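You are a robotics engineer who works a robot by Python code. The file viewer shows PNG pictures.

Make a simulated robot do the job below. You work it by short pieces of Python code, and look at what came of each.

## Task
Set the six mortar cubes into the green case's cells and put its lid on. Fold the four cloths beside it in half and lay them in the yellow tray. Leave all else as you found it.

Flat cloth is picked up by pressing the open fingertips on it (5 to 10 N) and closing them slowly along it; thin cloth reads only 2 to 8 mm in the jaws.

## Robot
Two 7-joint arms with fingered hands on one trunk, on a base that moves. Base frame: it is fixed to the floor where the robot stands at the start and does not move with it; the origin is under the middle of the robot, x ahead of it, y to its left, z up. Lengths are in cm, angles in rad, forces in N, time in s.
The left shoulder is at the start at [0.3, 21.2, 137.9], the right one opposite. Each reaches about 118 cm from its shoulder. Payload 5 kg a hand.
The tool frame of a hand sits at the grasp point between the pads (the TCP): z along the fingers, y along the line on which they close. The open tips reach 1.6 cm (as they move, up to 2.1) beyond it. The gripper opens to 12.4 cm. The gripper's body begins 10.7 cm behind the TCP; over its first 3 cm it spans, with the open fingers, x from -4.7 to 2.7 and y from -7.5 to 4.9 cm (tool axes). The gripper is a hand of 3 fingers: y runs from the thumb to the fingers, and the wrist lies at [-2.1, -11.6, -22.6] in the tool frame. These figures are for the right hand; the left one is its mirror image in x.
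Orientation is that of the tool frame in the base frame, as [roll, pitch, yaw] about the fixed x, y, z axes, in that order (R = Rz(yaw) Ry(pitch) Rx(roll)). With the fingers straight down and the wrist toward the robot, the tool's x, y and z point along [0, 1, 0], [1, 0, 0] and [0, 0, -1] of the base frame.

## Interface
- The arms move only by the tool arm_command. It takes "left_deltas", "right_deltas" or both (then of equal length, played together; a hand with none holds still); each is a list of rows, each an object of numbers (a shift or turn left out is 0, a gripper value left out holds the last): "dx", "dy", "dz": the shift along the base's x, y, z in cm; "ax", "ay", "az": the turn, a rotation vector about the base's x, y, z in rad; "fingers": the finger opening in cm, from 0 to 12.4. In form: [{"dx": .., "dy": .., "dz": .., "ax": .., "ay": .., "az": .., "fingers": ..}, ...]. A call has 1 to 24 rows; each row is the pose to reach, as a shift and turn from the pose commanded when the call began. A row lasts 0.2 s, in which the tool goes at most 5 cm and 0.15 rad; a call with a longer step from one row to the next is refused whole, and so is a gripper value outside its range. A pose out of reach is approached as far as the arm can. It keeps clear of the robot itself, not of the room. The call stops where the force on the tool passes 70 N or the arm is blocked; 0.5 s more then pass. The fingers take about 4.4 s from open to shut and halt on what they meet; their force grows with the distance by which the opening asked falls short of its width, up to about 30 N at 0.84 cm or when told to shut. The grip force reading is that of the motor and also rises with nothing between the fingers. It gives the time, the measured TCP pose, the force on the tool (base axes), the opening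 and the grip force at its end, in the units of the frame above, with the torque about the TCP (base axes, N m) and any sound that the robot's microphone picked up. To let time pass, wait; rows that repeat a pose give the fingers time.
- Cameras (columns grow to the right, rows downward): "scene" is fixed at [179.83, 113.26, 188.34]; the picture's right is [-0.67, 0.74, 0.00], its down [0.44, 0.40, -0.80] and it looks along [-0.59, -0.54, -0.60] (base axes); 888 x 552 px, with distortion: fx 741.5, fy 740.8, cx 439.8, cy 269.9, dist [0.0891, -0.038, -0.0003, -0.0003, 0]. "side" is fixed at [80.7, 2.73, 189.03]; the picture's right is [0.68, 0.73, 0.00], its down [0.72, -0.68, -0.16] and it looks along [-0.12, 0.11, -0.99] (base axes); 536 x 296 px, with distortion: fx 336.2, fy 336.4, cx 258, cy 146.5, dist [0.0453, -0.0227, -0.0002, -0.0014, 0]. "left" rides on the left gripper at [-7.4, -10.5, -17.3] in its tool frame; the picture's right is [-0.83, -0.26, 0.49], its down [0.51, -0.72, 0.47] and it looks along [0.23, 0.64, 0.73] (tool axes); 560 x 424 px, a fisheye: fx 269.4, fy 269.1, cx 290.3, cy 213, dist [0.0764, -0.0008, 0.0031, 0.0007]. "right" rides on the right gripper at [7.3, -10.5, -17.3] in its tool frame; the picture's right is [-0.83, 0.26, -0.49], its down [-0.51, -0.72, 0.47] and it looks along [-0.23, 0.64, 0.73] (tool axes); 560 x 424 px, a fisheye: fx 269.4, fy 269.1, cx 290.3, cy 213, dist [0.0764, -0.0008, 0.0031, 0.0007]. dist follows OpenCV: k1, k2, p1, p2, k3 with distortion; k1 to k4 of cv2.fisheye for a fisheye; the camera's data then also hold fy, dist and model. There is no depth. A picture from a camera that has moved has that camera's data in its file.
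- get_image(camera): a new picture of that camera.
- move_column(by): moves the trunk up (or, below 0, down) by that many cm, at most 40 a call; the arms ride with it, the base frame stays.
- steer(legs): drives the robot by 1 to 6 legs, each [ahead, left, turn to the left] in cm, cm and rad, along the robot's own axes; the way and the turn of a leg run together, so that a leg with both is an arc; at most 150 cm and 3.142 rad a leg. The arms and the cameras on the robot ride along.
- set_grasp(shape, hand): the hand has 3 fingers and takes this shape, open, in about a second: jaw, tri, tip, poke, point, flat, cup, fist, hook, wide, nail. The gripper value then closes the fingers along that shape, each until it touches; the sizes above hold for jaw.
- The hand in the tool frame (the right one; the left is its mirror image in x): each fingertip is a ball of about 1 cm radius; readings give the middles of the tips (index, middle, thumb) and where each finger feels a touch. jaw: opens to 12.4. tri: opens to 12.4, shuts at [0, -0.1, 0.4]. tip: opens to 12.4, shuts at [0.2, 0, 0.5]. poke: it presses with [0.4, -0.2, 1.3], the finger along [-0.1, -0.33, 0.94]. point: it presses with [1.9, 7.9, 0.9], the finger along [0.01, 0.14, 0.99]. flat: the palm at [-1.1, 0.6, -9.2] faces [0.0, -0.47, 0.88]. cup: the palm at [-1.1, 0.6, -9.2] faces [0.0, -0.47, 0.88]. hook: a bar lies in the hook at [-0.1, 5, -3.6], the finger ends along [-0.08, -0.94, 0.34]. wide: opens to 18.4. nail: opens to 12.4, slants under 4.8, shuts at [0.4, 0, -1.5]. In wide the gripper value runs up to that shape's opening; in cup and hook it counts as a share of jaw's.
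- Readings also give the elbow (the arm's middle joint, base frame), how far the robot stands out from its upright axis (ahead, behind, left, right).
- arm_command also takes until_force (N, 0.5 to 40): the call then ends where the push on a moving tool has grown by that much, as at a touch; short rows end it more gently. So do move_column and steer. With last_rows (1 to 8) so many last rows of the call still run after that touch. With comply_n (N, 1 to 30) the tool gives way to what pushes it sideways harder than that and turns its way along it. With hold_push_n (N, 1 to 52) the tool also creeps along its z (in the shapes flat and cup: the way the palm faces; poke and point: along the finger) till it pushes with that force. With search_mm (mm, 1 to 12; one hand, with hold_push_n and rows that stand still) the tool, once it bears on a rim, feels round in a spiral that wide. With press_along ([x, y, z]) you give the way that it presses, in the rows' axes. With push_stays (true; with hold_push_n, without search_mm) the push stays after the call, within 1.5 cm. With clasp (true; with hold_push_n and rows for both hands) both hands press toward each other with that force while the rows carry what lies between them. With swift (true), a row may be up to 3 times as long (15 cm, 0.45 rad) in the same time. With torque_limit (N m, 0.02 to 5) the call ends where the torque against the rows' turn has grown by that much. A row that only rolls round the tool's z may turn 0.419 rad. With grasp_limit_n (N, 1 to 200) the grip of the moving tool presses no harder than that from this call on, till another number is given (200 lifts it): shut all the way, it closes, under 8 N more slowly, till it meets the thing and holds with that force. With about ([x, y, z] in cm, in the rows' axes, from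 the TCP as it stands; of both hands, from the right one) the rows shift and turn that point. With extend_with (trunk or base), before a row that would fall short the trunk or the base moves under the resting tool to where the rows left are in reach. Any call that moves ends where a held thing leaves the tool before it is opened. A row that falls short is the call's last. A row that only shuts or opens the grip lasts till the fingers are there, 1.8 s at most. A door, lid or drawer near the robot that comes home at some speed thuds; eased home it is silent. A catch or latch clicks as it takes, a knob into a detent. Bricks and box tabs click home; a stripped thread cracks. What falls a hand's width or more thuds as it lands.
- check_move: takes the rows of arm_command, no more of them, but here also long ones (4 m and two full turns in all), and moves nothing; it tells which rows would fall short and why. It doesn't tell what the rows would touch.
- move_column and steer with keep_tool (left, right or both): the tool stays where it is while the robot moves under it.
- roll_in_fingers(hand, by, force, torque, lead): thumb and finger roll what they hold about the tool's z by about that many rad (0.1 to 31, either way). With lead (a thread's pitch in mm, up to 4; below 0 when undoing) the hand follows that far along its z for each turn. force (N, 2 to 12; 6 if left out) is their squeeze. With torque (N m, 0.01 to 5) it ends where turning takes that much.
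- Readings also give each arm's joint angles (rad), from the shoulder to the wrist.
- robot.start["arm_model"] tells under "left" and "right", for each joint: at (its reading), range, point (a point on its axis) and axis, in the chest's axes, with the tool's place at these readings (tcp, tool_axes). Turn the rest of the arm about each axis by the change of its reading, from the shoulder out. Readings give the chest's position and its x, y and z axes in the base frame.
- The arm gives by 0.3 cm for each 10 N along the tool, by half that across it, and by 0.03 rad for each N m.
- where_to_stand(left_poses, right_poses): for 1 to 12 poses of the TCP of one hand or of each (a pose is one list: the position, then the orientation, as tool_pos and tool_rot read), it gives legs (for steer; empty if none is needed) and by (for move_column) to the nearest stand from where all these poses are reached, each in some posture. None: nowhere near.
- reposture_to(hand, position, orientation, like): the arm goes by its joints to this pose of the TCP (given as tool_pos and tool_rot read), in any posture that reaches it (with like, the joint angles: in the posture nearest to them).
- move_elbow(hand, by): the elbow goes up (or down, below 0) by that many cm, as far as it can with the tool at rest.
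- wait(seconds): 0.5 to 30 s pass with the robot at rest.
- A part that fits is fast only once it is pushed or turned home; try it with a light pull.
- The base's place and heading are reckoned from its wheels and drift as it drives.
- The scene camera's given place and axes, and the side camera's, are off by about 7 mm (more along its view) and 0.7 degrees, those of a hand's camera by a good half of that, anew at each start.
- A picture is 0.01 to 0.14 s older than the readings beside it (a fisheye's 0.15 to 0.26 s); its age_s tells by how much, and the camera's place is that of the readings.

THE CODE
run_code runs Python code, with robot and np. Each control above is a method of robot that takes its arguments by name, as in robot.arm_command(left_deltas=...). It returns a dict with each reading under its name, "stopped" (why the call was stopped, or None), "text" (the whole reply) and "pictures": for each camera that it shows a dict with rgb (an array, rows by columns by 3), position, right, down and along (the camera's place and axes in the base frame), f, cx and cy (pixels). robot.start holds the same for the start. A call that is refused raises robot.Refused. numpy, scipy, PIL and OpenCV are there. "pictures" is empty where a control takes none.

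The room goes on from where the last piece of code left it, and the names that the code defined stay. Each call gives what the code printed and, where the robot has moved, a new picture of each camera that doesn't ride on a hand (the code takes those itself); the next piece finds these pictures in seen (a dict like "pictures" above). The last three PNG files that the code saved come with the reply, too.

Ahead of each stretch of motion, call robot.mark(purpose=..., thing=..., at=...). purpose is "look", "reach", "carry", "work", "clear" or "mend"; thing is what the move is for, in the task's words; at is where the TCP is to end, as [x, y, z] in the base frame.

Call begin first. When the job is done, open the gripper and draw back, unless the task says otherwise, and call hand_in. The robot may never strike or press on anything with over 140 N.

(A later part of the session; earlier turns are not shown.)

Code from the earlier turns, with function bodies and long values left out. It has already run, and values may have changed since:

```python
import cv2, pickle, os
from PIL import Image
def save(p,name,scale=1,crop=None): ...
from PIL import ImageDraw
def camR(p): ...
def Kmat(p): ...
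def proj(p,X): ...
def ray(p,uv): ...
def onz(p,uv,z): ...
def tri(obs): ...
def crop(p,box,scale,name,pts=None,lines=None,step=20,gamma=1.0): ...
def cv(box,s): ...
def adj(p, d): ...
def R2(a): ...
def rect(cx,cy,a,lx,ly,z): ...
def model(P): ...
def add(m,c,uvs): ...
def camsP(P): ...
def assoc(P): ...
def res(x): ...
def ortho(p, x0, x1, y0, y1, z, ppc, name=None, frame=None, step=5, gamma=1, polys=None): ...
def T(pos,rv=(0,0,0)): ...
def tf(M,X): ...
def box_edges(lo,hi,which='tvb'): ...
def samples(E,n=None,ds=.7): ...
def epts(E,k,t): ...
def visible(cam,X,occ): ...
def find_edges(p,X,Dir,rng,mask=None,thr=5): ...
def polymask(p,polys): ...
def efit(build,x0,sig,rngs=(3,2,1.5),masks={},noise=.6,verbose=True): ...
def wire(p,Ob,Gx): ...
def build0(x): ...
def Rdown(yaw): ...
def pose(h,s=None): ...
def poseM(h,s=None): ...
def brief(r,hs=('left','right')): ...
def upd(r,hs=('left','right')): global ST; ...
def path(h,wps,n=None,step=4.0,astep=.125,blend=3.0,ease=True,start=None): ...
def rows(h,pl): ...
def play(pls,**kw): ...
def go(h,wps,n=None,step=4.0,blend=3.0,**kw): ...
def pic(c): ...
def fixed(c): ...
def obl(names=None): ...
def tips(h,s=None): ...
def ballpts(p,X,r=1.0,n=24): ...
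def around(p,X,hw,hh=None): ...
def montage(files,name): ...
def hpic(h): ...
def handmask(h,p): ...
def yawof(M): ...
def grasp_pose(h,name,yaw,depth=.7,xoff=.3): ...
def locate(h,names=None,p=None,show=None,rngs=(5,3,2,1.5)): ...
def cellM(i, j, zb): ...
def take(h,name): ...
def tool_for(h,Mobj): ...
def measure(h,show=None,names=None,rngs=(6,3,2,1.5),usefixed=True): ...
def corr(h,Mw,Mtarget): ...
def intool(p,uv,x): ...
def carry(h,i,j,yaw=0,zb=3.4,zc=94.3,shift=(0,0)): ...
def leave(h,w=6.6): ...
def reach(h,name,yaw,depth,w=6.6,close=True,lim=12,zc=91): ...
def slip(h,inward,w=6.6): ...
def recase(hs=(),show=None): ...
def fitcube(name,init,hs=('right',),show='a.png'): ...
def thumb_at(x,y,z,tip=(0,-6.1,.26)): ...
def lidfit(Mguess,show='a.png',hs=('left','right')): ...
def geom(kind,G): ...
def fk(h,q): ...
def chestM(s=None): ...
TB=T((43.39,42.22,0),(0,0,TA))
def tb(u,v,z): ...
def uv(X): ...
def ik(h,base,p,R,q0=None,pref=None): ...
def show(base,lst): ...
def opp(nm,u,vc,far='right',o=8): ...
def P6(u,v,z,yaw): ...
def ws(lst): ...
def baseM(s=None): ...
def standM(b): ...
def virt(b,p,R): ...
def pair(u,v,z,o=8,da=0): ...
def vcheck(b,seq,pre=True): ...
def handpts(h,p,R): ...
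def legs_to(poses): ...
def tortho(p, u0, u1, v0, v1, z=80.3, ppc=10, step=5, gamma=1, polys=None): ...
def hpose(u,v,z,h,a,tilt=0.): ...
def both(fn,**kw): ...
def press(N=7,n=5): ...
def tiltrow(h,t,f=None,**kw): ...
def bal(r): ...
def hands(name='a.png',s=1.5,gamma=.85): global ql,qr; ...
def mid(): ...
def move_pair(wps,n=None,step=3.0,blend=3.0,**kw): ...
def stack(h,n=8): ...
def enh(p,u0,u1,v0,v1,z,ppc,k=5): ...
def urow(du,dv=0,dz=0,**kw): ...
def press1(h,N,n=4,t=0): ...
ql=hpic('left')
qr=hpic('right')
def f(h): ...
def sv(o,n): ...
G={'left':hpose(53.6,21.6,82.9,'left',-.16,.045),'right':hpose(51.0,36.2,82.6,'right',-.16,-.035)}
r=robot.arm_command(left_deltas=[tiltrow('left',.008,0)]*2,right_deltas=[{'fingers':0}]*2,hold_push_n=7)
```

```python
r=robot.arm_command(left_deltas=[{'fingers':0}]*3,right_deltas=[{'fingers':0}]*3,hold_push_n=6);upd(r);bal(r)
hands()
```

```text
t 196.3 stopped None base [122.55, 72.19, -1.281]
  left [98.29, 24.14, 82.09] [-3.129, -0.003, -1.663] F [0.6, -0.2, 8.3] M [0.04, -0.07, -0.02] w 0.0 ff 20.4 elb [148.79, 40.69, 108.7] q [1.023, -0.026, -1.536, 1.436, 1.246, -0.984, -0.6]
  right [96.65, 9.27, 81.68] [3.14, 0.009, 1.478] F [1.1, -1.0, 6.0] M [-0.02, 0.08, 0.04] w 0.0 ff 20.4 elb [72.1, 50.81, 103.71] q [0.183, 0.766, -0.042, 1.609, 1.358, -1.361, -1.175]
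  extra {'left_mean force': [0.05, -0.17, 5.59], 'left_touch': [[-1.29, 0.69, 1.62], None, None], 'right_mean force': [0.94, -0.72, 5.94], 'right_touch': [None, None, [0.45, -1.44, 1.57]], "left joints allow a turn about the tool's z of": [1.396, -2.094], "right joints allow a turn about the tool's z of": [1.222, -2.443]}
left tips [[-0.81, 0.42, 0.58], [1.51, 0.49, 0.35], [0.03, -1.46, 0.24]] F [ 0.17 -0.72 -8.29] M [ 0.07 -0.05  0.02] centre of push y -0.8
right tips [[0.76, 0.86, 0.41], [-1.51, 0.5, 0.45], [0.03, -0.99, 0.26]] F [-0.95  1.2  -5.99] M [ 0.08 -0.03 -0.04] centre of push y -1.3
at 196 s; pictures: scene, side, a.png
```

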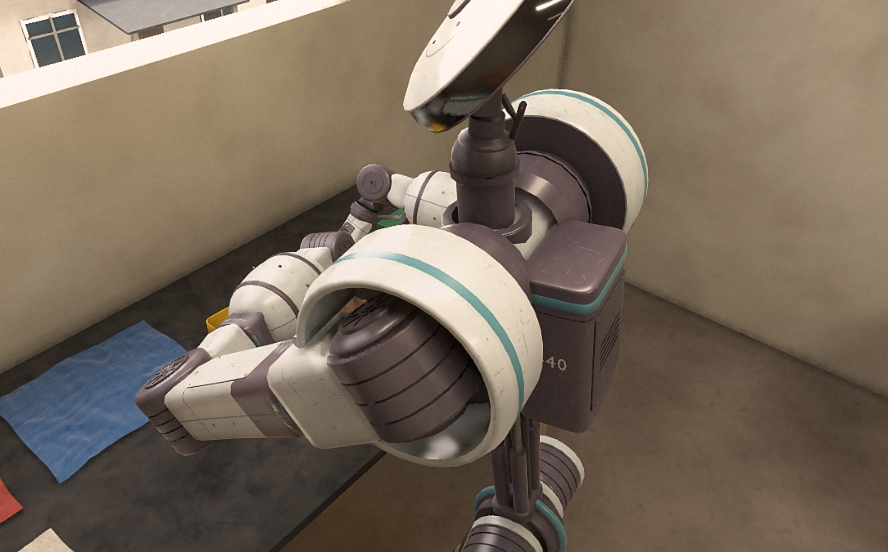

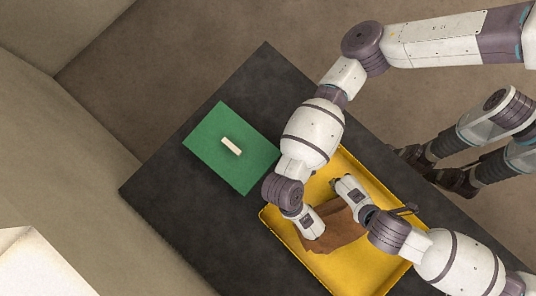

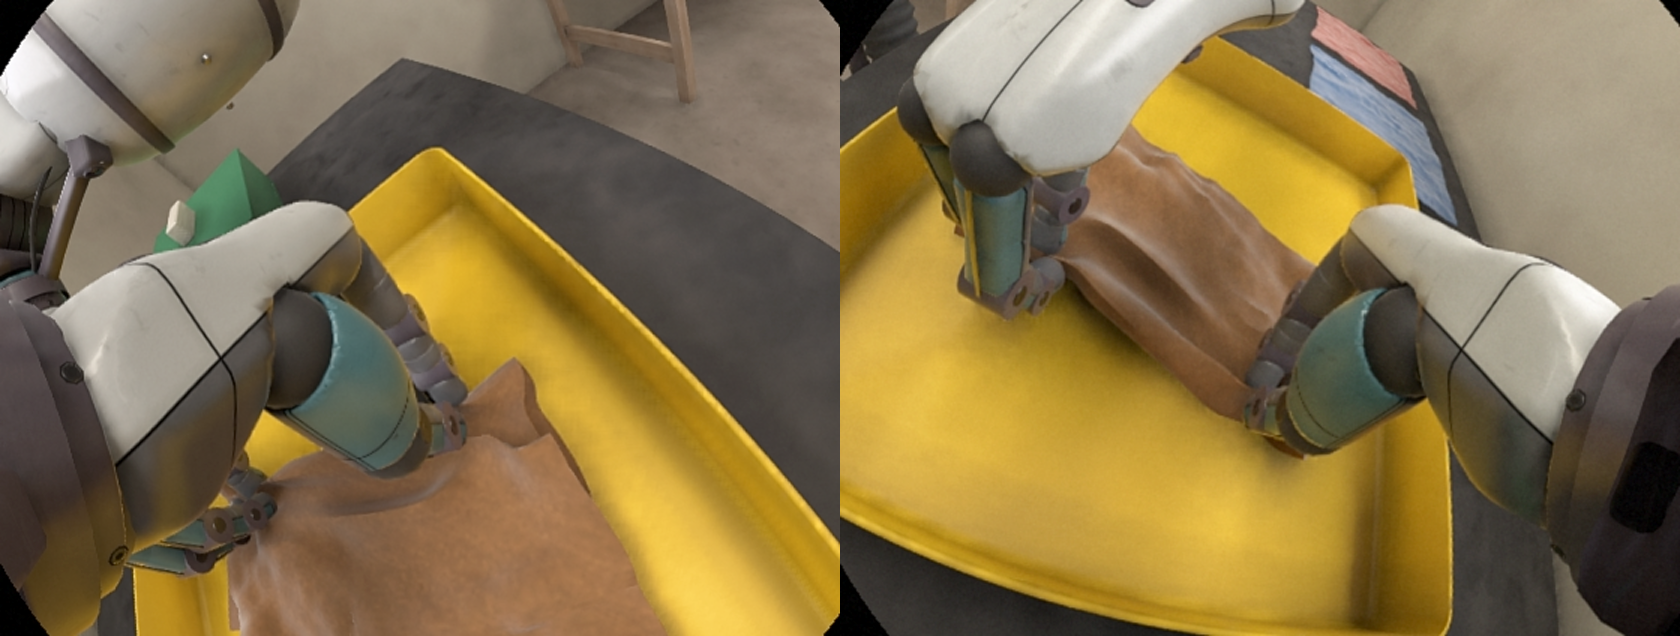

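```python
def two(u,v,z,o,a=-.02,tl=0.,tr=0.):
    # left hand near (v-o), right hand far (v+o); a = yaw of the pair in the table frame
    return {'left':hpose(u-o*np.sin(a),v-o*np.cos(a),z+.35,'left',a,tl),'right':hpose(u+o*np.sin(a),v+o*np.cos(a),z,'right',a,tr)}
def run2(L,n=None,step=2.5,blend=3.0,fing=None,**kw):
    W={h:[(w[h][0],w[h][1],None if fing is None else fing[i]) for i,w in enumerate(L)] for h in('left','right')}
    if n is None: n=max(len(path(h,W[h],step=step,blend=blend)) for h in W)
    return play({h:path(h,W[h],n=n,step=step,blend=blend) for h in W},**kw)
L=[two(52.8,28.9,85,7.5,-.16),two(56,29,93,7.7,-.09),two(58,29,101.5,7.9,-.02)]
print([uv(L[0][h][0]) for h in L[0]])
robot.mark(purpose='mend',thing='orange cloth',at=[float(x) for x in L[-1]['left'][0]])
r=run2(L,step=2.5)
hands()
```

```text
[array([[53.99, 21.5 , 85.35]]), array([[51.61, 36.3 , 85.  ]])]
t 198.9 stopped None base [122.55, 72.19, -1.281]
  left [102.77, 24.83, 101.53] [-3.136, 0.0, -1.531] F [0.1, -1.2, -0.1] M [-0.05, 0.04, -0.03] w 0.0 ff 19.8 elb [155.41, 37.6, 116.0] q [1.194, 0.087, -1.386, 1.785, 1.255, -1.166, -0.236]
  right [103.41, 9.27, 101.18] [-3.14, -0.005, 1.609] F [0.7, 0.8, -0.4] M [0.09, 0.05, 0.06] w 0.0 ff 20.1 elb [72.19, 43.11, 108.3] q [0.428, 0.834, -0.096, 1.827, 1.468, -1.613, -0.915]
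  extra {"left joints allow a turn about the tool's z of": [1.92, -1.745], "right joints allow a turn about the tool's z of": [1.222, -2.443]}
at 199 s; pictures: scene, side, a.png
```

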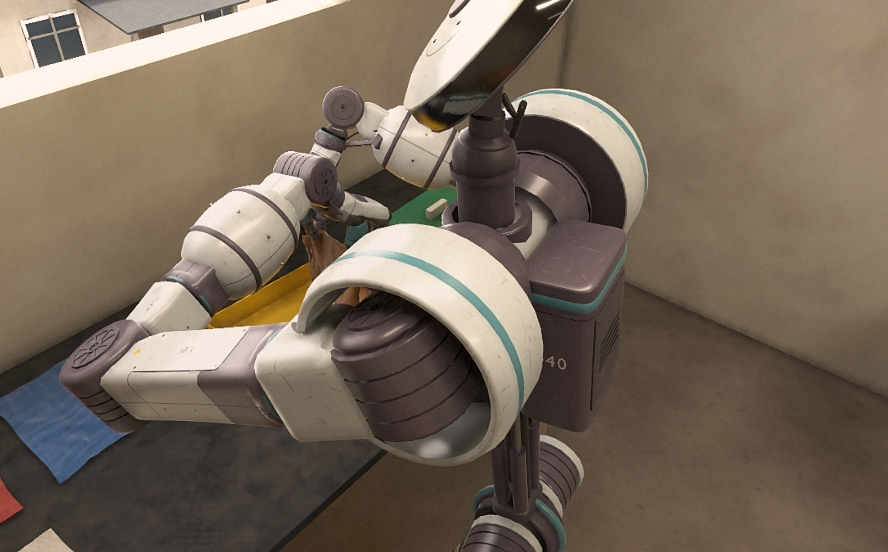

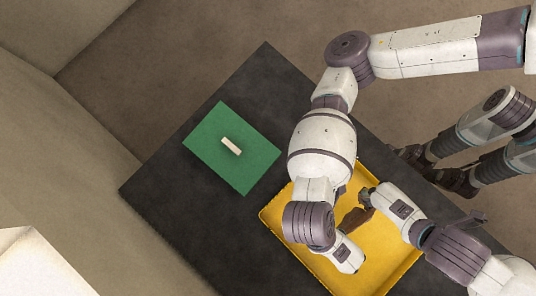

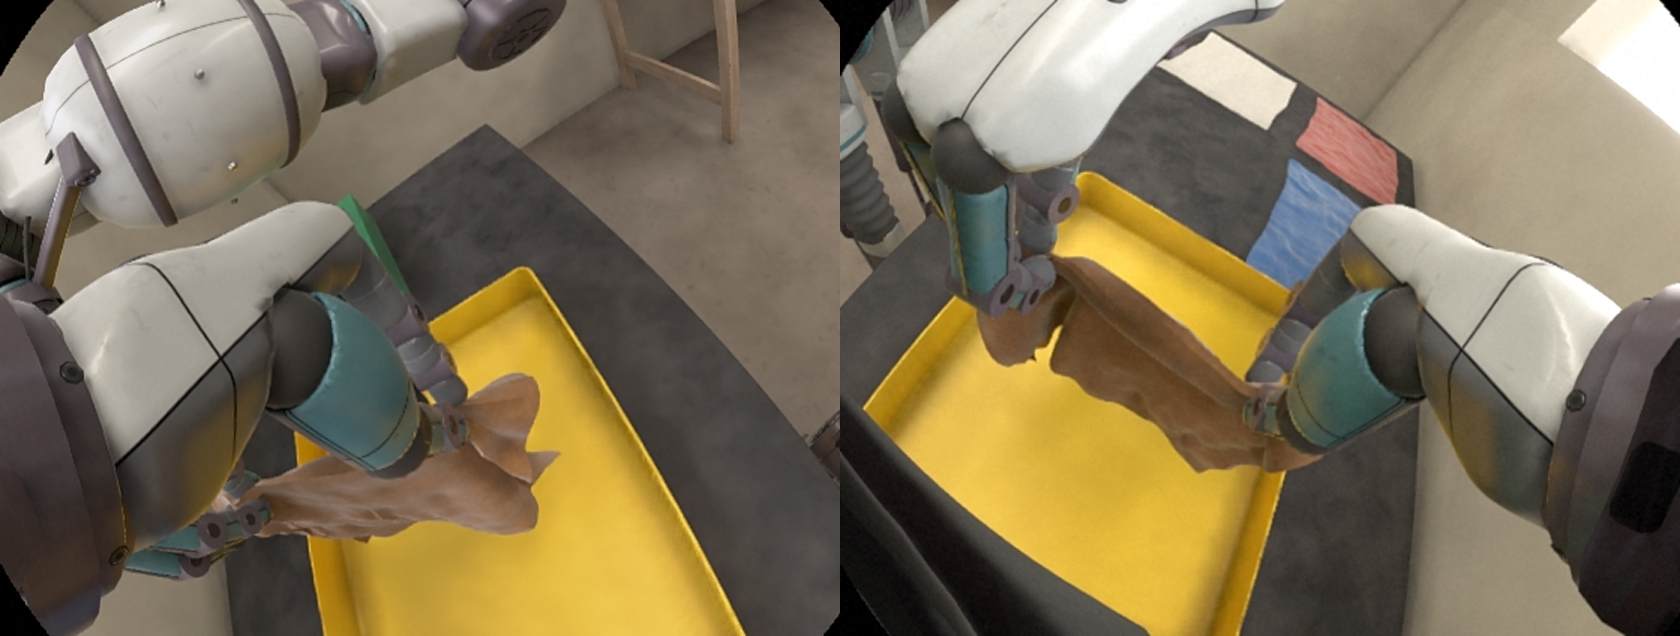

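```python
def vortho(p,u,v0,v1,z0,z1,ppc=20,gamma=.8):
    vs=np.arange(v0,v1,1/ppc);zs=np.arange(z1,z0,-1/ppc);V,Z=np.meshgrid(vs,zs)
    W=tf(TB,np.c_[np.full(V.size,u),-V.ravel(),Z.ravel()])
    a=proj(p,W).astype(np.float32);im=cv2.remap(p['rgb'].astype(np.float32),a[:,0].reshape(V.shape),a[:,1].reshape(V.shape),cv2.INTER_CUBIC)
    im=(255*np.clip(im/255,0,1)**gamma).astype(np.uint8);J=Image.fromarray(im);D=ImageDraw.Draw(J)
    for x in np.arange(np.ceil(v0/5)*5,v1,5):
        D.text(((x-v0)*ppc,2),f'{x:g}',fill=(0,255,255))
        for z in np.arange(np.ceil(z0/5)*5,z1,5): D.ellipse([(x-v0)*ppc-1,(z1-z)*ppc-1,(x-v0)*ppc+1,(z1-z)*ppc+1],fill=(0,255,255));D.text((2,(z1-z)*ppc),f'{z:g}',fill=(0,255,255))
    return np.array(J)
ql=stack('left',6);qr=stack('right',6)
print(uv(ql['position']),uv(qr['position']))
ql['rgb']=ql['rgb'].astype(np.uint8);qr['rgb']=qr['rgb'].astype(np.uint8)
crop(ql,(140,230,400,380),5,'a.png',step=20,gamma=.8)
crop(qr,(80,150,340,330),5,'b.png',step=20,gamma=.7)
sv(vortho(ql,58.5,10,48,78,104),'t1.png');sv(vortho(qr,57.5,10,48,78,104),'t2.png');montage(['t1.png','t2.png'],'c.png')
```

```text
[[ 68.52  14.45 118.63]] [[ 46.98  29.54 119.42]]
at 199 s; pictures: a.png, b.png, c.png
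```

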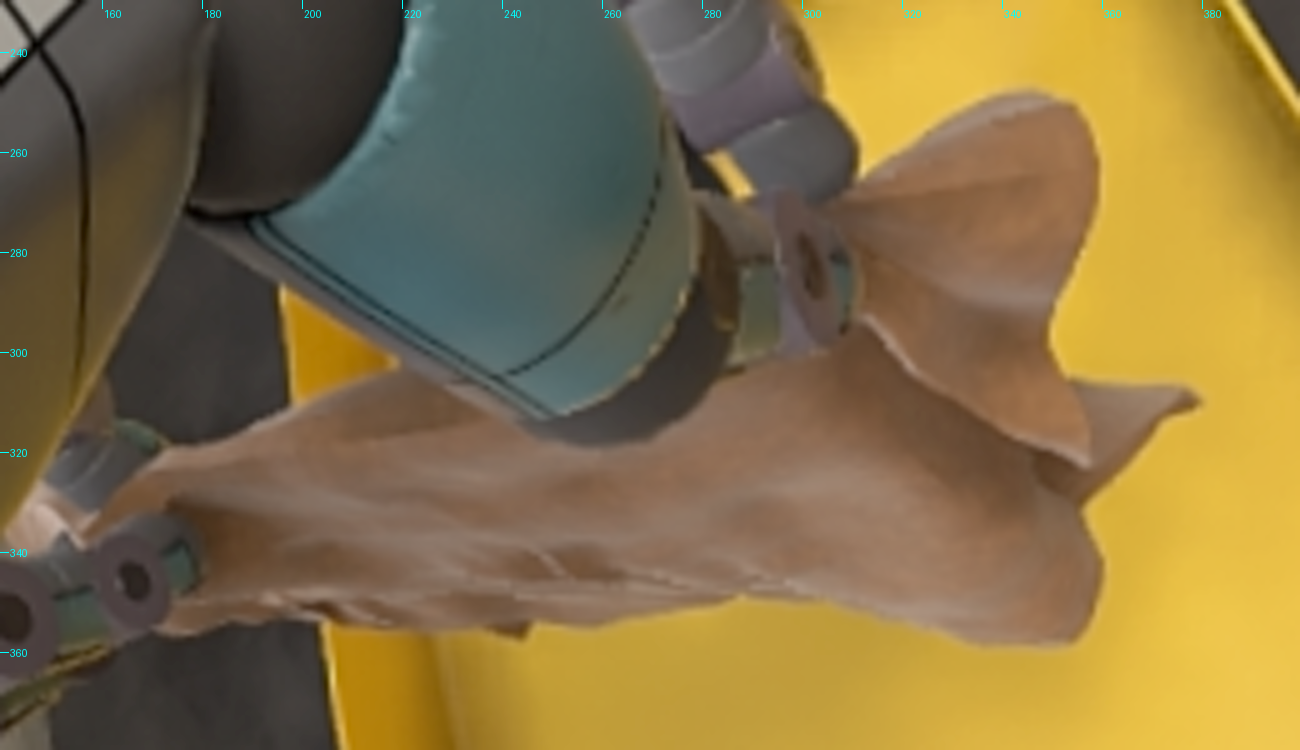

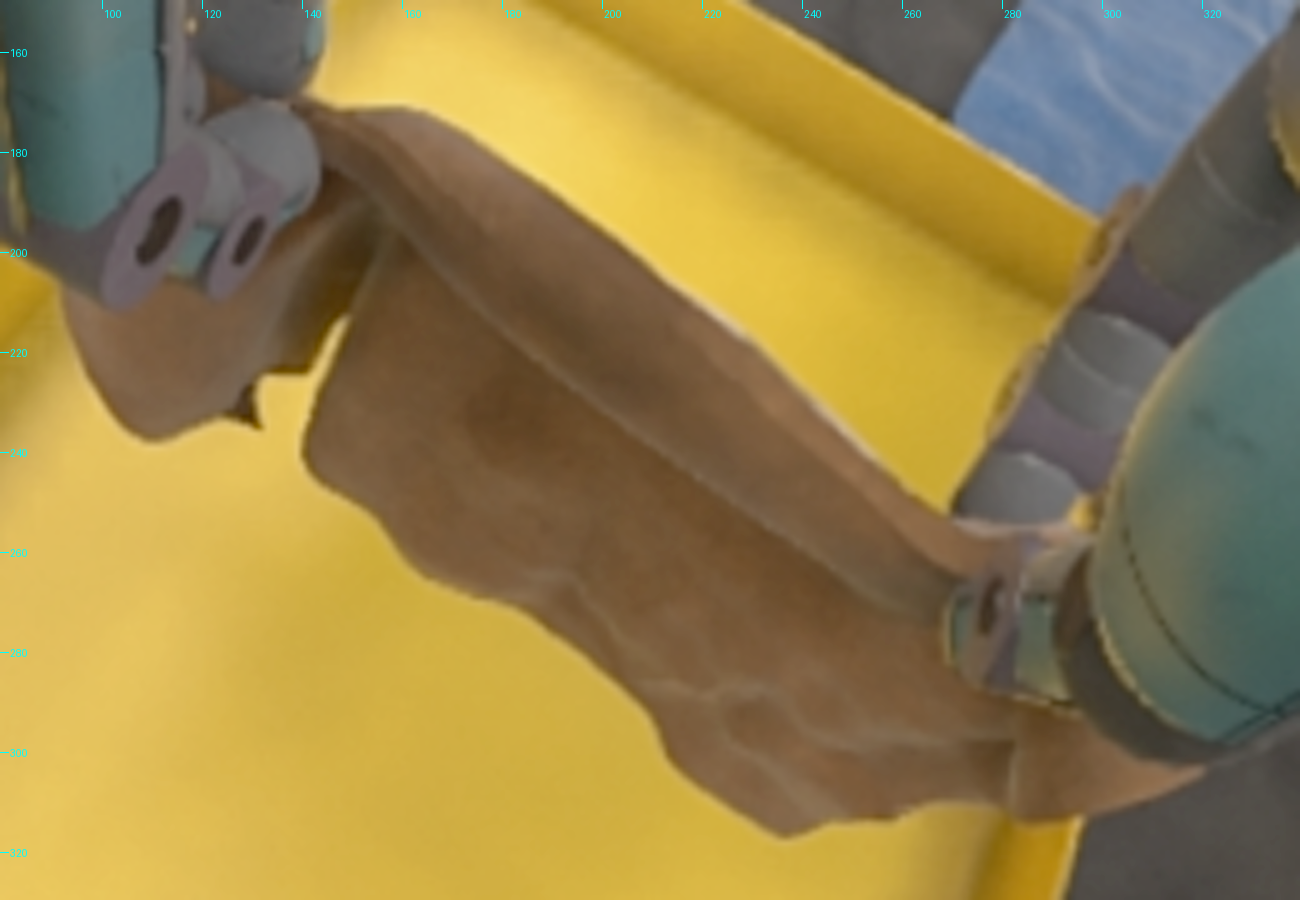

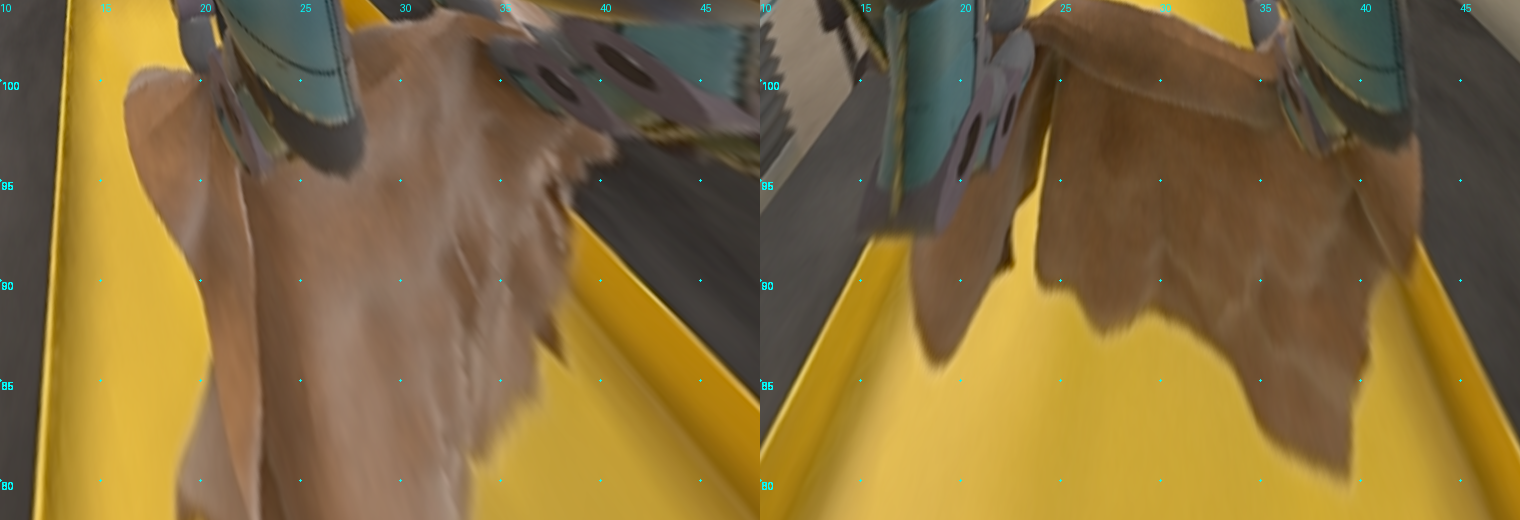

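```python
robot.mark(purpose='mend',thing='orange cloth',at=[float(x) for x in two(74.3,29,83.1,8.1)['left'][0]])
r=run2([two(58.3,29,98.7,8.0),two(61.5,29,95.2,8.1),two(67,29,90,8.1)],step=1.6,blend=2)
hands()
sv(tortho(ql,48,82,10,48,z=81,ppc=20),'t1.png');sv(tortho(qr,48,82,10,48,z=81,ppc=20),'t2.png');montage(['t1.png','t2.png'],'b.png')
```

```text
t 201.9 stopped None base [122.55, 72.19, -1.281]
  left [111.83, 25.56, 90.3] [3.14, 0.005, -1.522] F [0.0, -4.4, 0.0] M [-0.08, 0.04, -0.01] w 0.0 ff 20.2 elb [163.0, 43.91, 111.4] q [1.073, 0.279, -1.443, 1.803, 1.236, -1.045, -0.408]
  right [112.53, 9.54, 89.91] [-3.138, -0.007, 1.619] F [0.6, 4.5, -0.7] M [0.09, -0.01, 0.02] w 0.0 ff 20.1 elb [78.3, 43.41, 102.91] q [0.421, 0.674, -0.251, 1.749, 1.281, -1.489, -0.951]
  extra {"left joints allow a turn about the tool's z of": [1.92, -2.443], "right joints allow a turn about the tool's z of": [1.222, -2.618]}
at 202 s; pictures: scene, side, a.png, b.png
```

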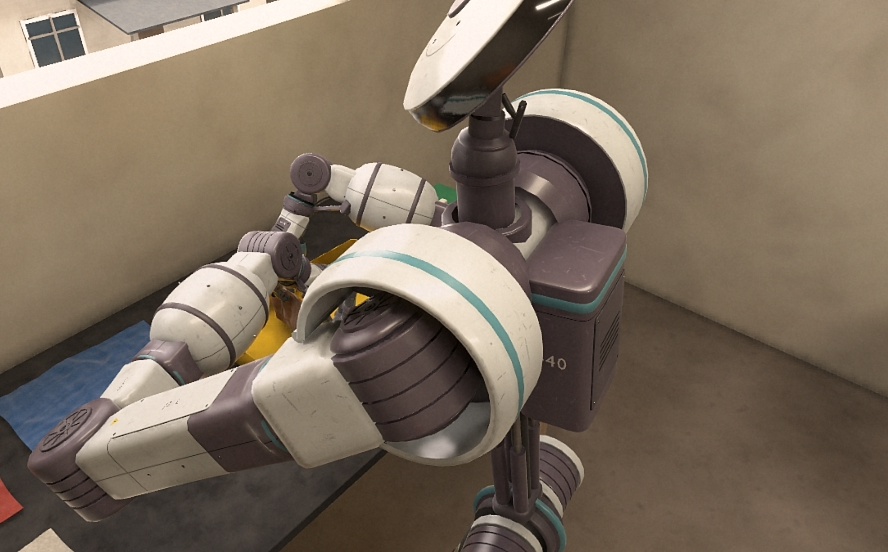

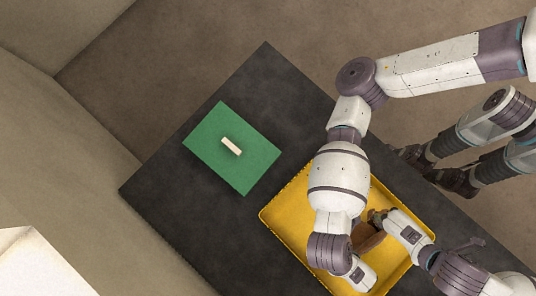

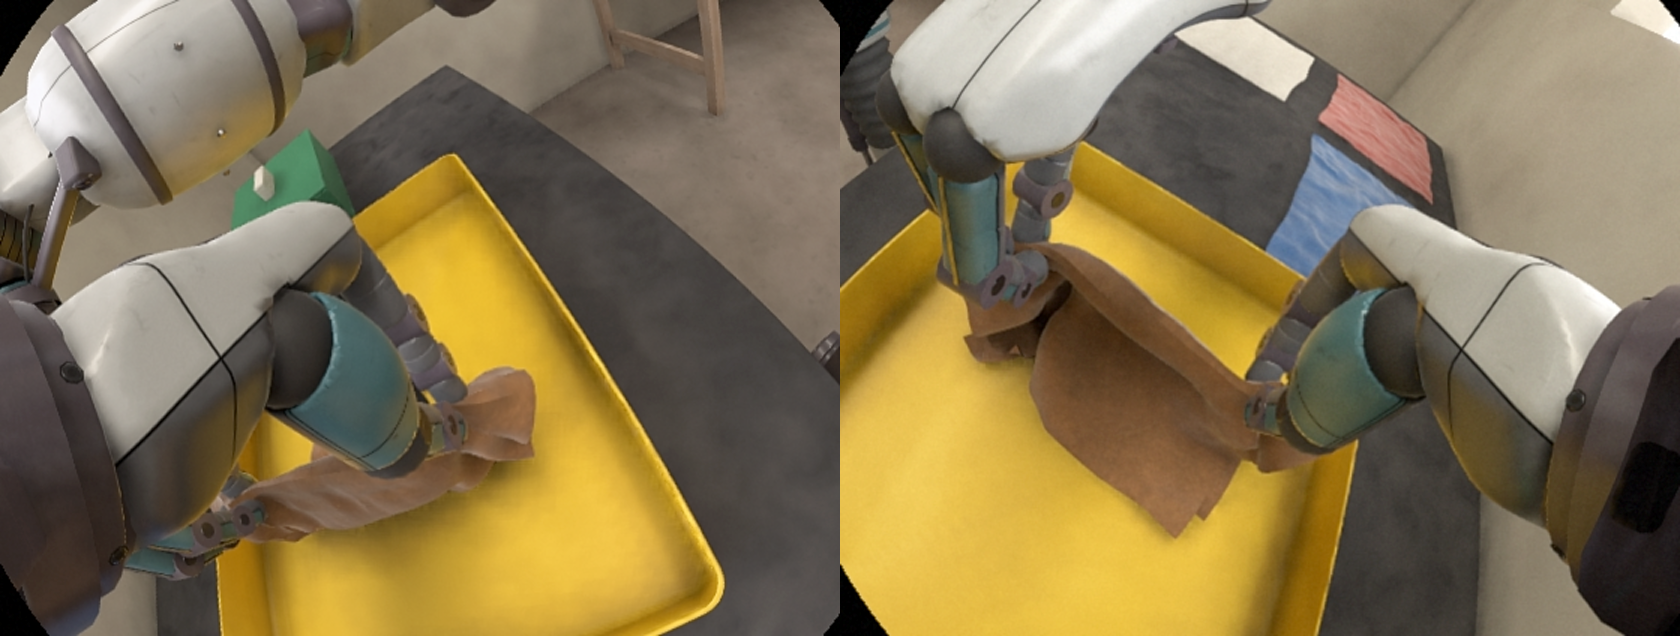

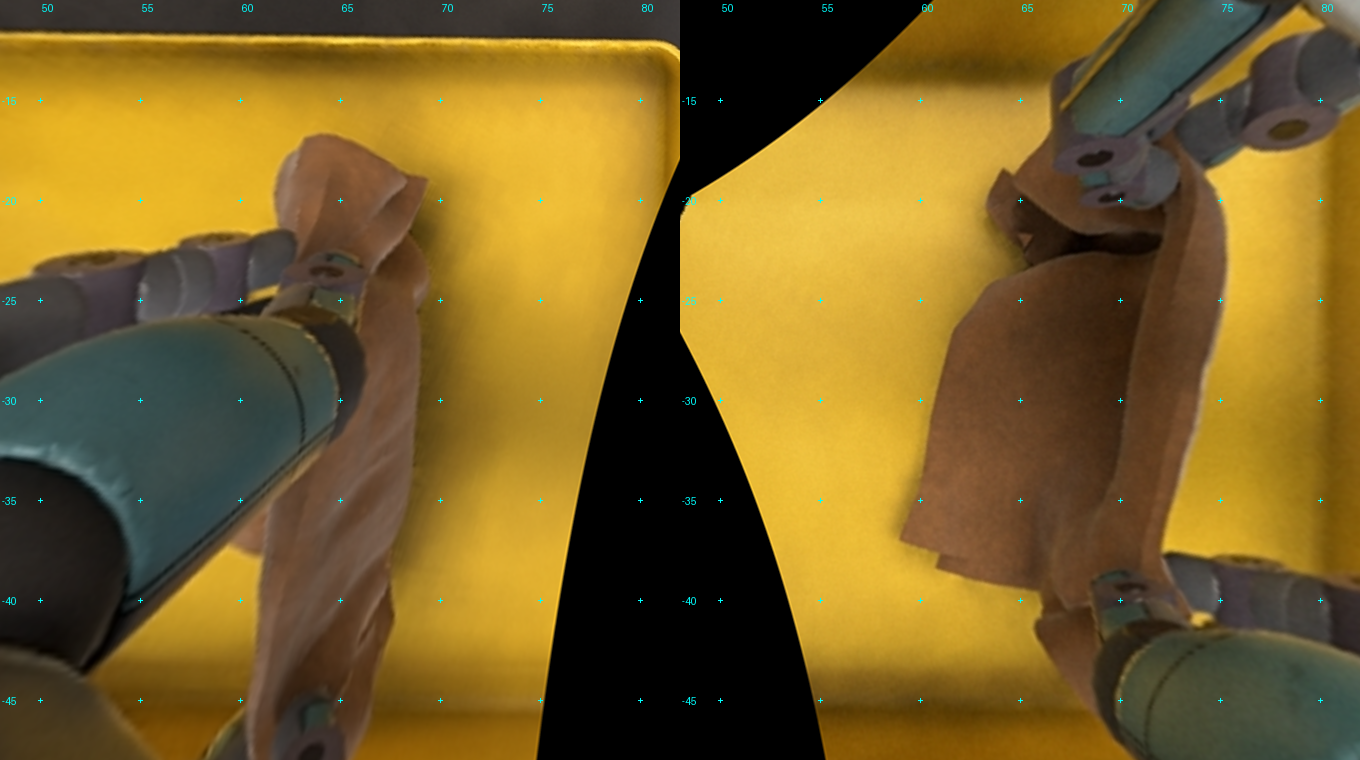

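```python
ql=stack('left',6);qr=stack('right',6)
ql['rgb']=ql['rgb'].astype(np.uint8);qr['rgb']=qr['rgb'].astype(np.uint8)
crop(ql,(140,220,400,380),5,'a.png',step=20,gamma=.8)
crop(qr,(60,140,330,380),5,'b.png',step=20,gamma=.6)
sc=fixed('scene');sd=fixed('side')
crop(sd,(320,180,430,290),7,'t1.png',step=0,gamma=.7);crop(sc,(230,250,340,360),7,'t2.png',step=0,gamma=.7);montage(['t1.png','t2.png'],'c.png')
```

```text
at 202 s; pictures: a.png, b.png, c.png
```

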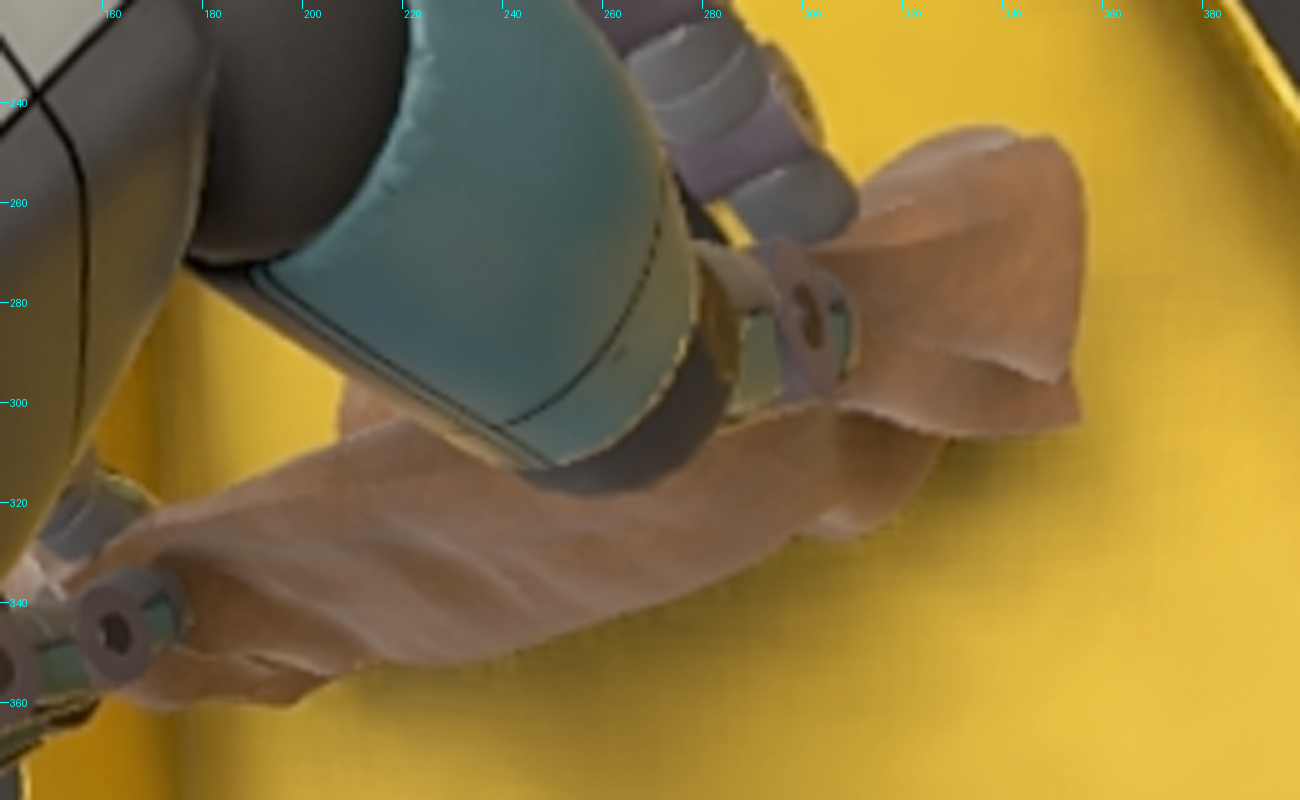

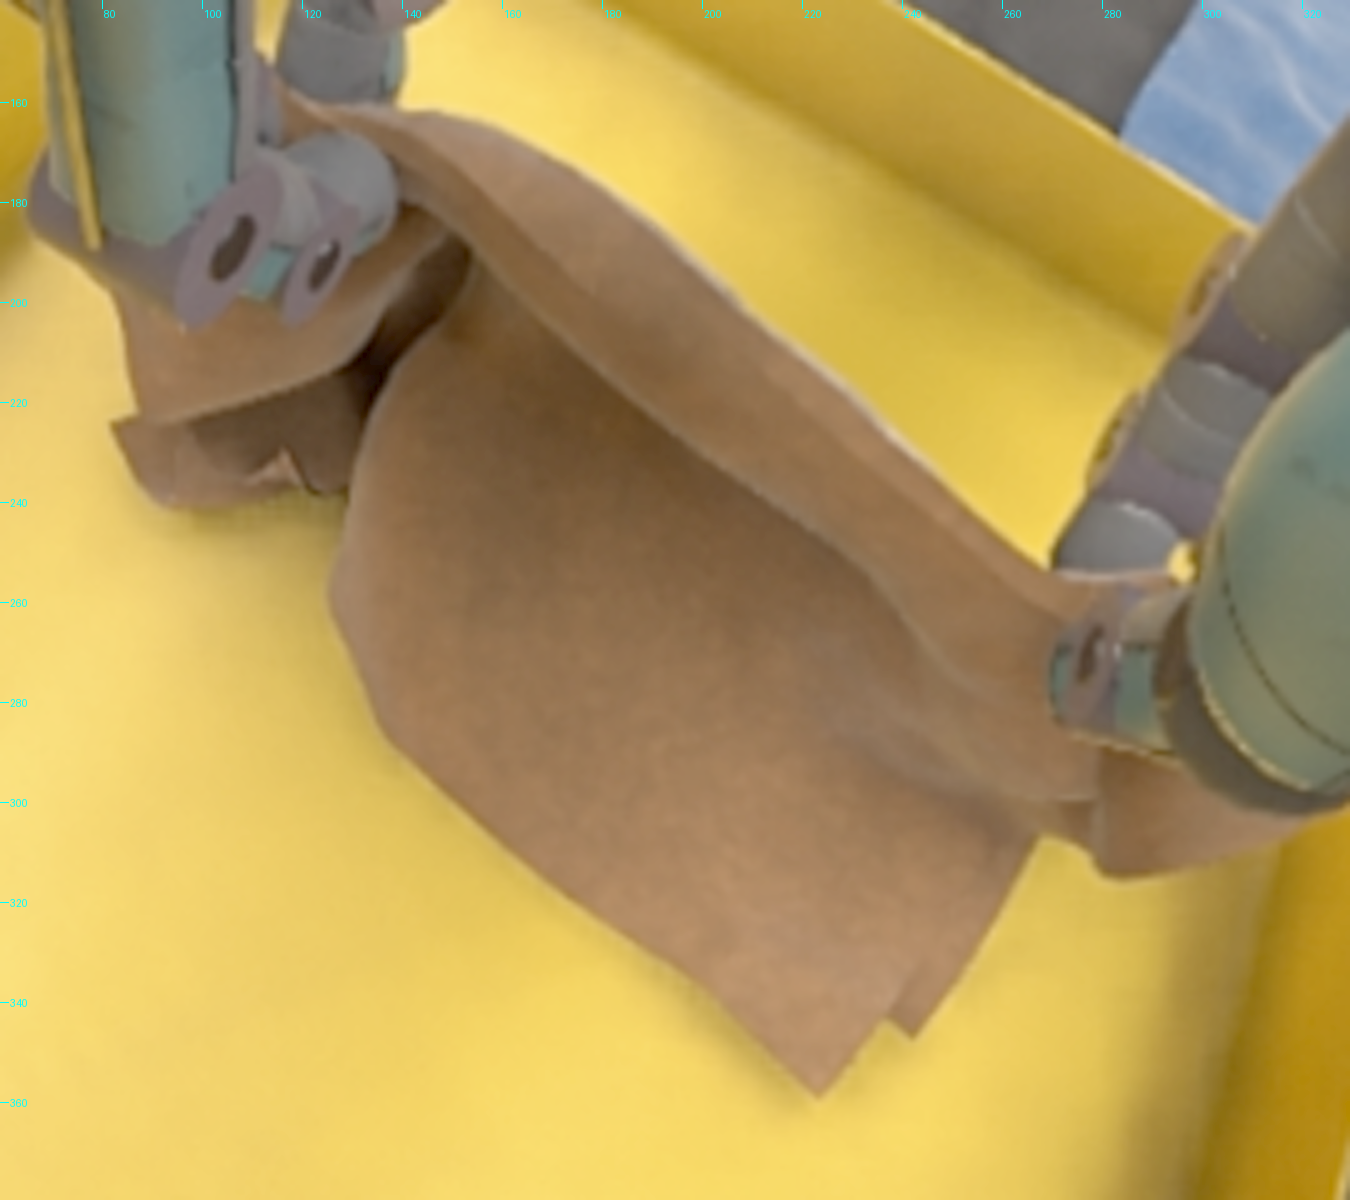

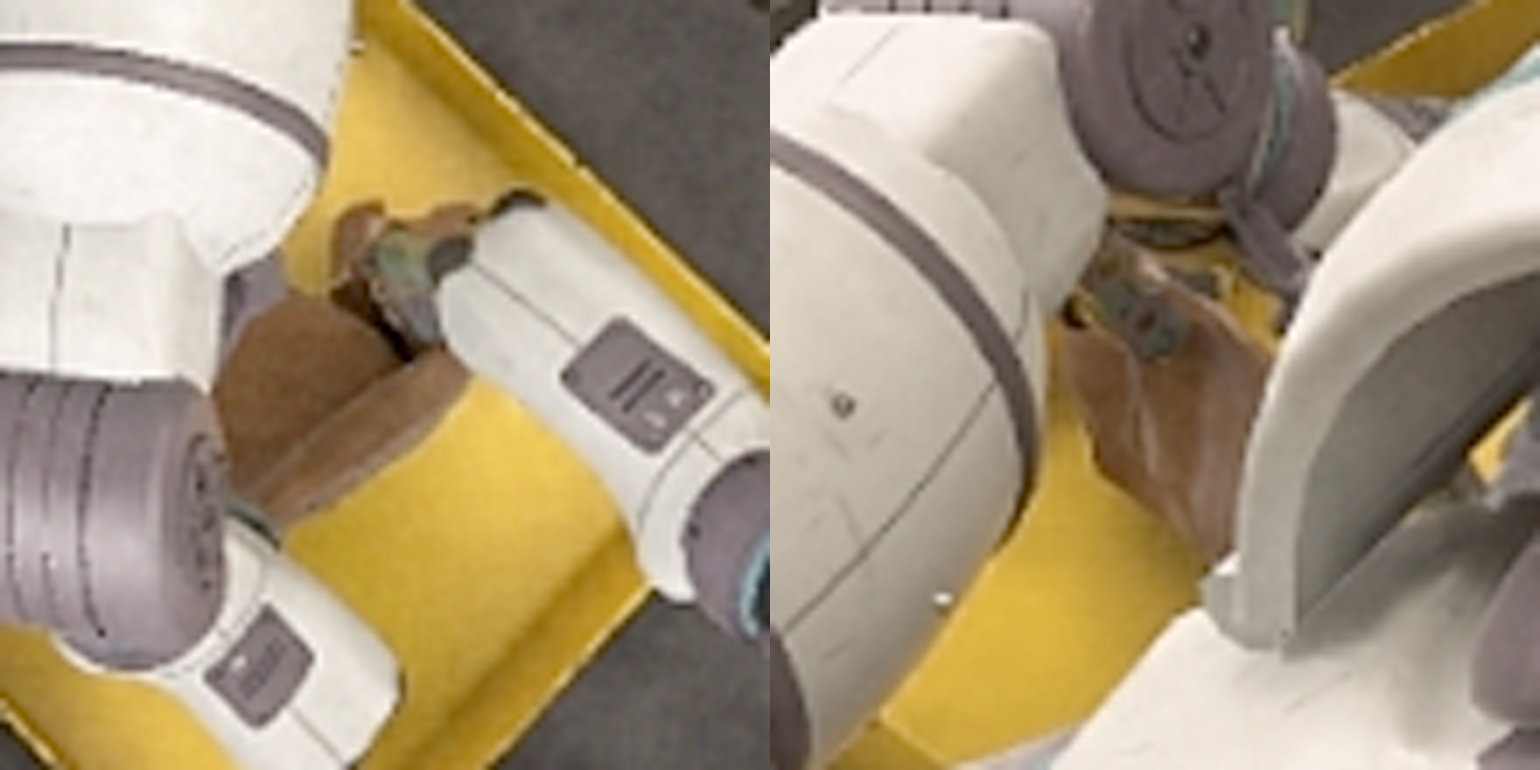

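```python
r=run2([two(71,29.6,86.2,8.0,.06),two(73.6,30,83.2,7.9,.1)],step=1.5,blend=2)
hands()
sv(tortho(ql,52,84,10,48,z=81,ppc=20),'t1.png');sv(tortho(qr,52,84,10,48,z=81,ppc=20),'t2.png');montage(['t1.png','t2.png'],'b.png')
print(uv(pose('left')[0]),uv(pose('right')[0]))
```

```text
t 204.2 stopped None base [122.55, 72.19, -1.281]
  left [117.49, 24.81, 83.55] [3.138, 0.002, -1.412] F [0.1, -2.7, 0.3] M [-0.09, -0.04, -0.01] w 0.0 ff 20.2 elb [166.5, 48.3, 109.12] q [0.991, 0.379, -1.447, 1.77, 1.173, -0.949, -0.431]
  right [119.98, 9.16, 83.23] [3.138, 0.002, 1.733] F [0.1, 2.8, -0.4] M [0.08, 0.02, 0.04] w 0.0 ff 20.0 elb [84.28, 41.7, 100.59] q [0.485, 0.553, -0.384, 1.604, 1.216, -1.438, -1.079]
  extra {"left joints allow a turn about the tool's z of": [1.92, -2.269], "right joints allow a turn about the tool's z of": [1.222, -2.443]}
[[72.83 22.13 83.55]] [[74.31 37.91 83.23]]
at 204 s; pictures: scene, side, a.png, b.png
```

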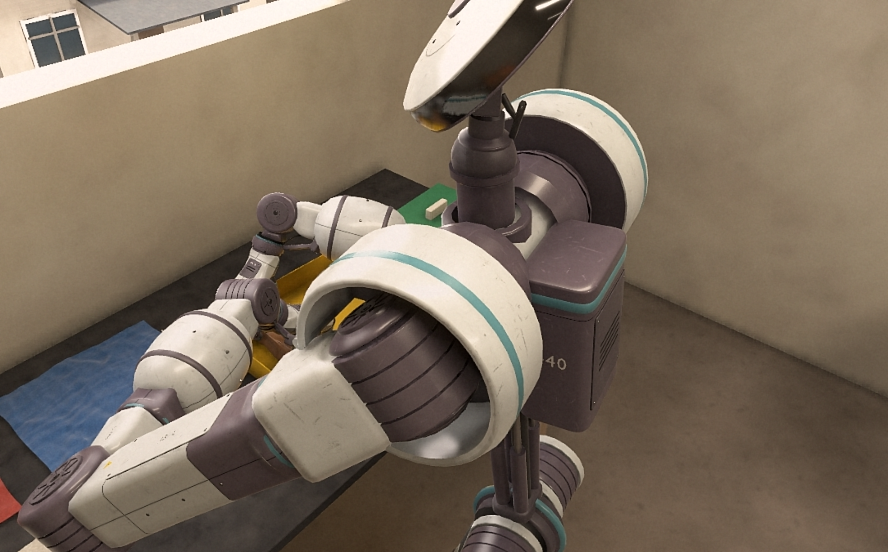

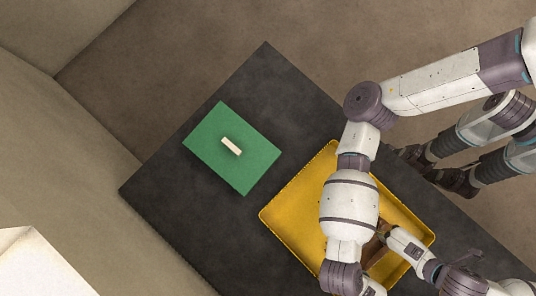

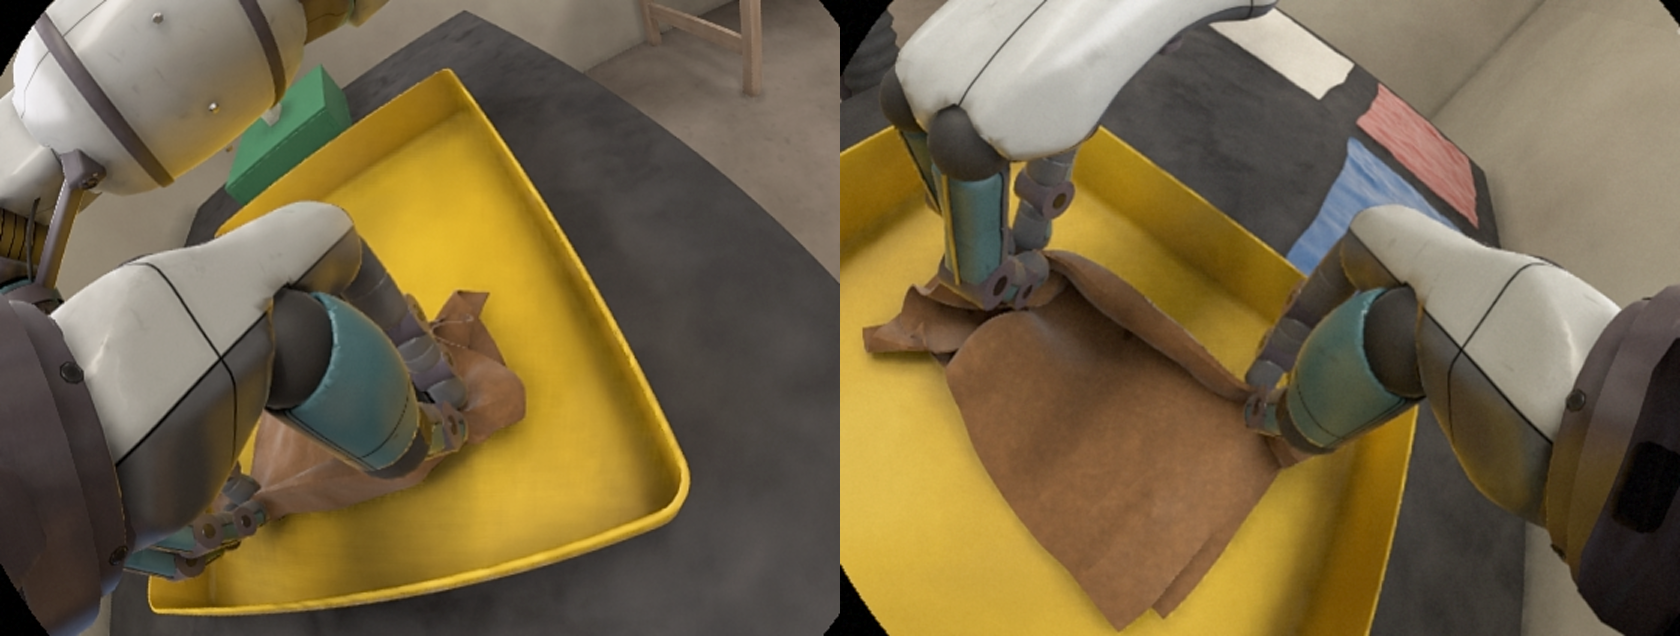

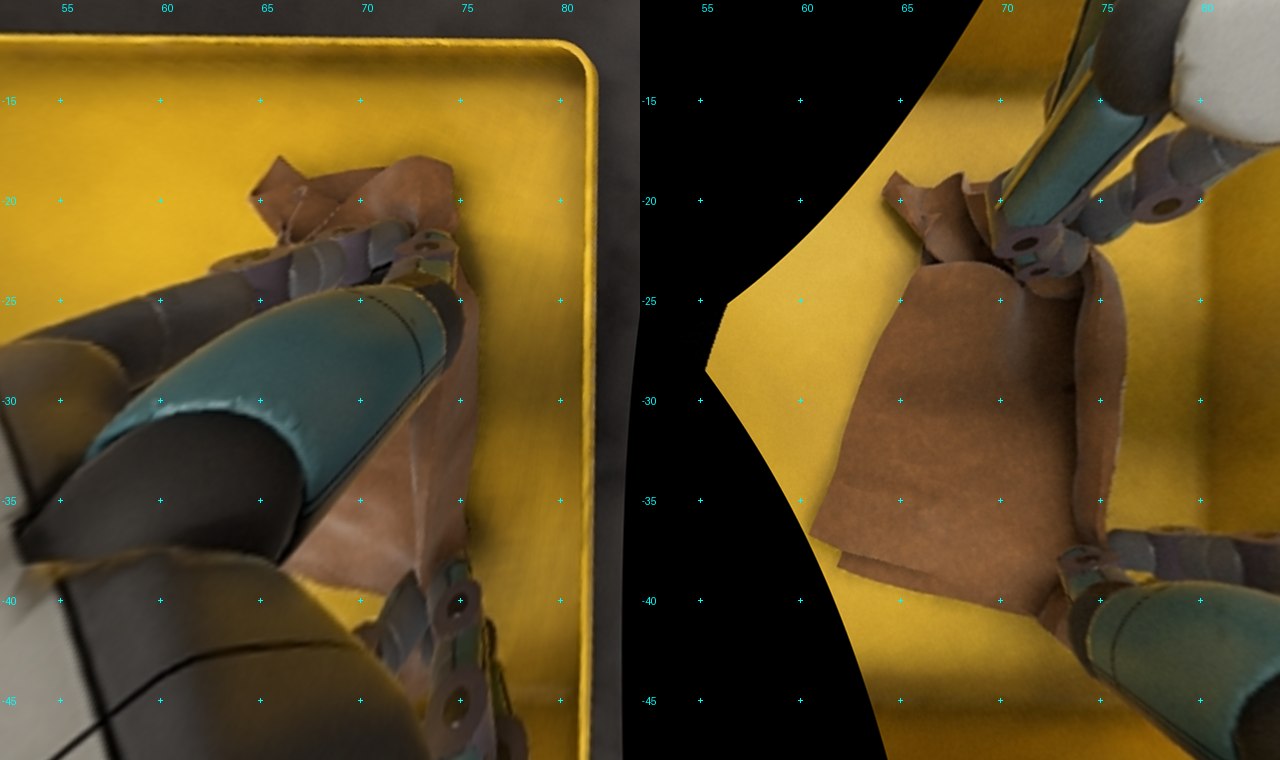

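```python
p,R=pose('left')
robot.mark(purpose='mend',thing='orange cloth',at=[float(x) for x in p+[0,0,7]])
r=go('left',[(p+[0,0,.3],R,2.5),(p+[0,0,2.5],R,4.0),(p+[0,0,7],R,4.0)],step=2,blend=1)
hands()
sv(tortho(ql,56,84,10,46,z=81,ppc=24),'t1.png');sv(tortho(qr,56,84,10,46,z=81,ppc=24),'t2.png');montage(['t1.png','t2.png'],'b.png')
```

```text
t 207.6 stopped None base [122.55, 72.19, -1.281]
  left [117.35, 25.0, 90.55] [3.138, -0.002, -1.403] F [0.1, 0.0, 0.2] M [-0.01, 0.0, -0.01] w 4.05 ff 0.0 elb [167.69, 46.8, 111.79] q [1.061, 0.393, -1.412, 1.874, 1.192, -1.023, -0.332]
  extra {"left joints allow a turn about the tool's z of": [2.967, -1.92]}
at 208 s; pictures: scene, side, a.png, b.png
```

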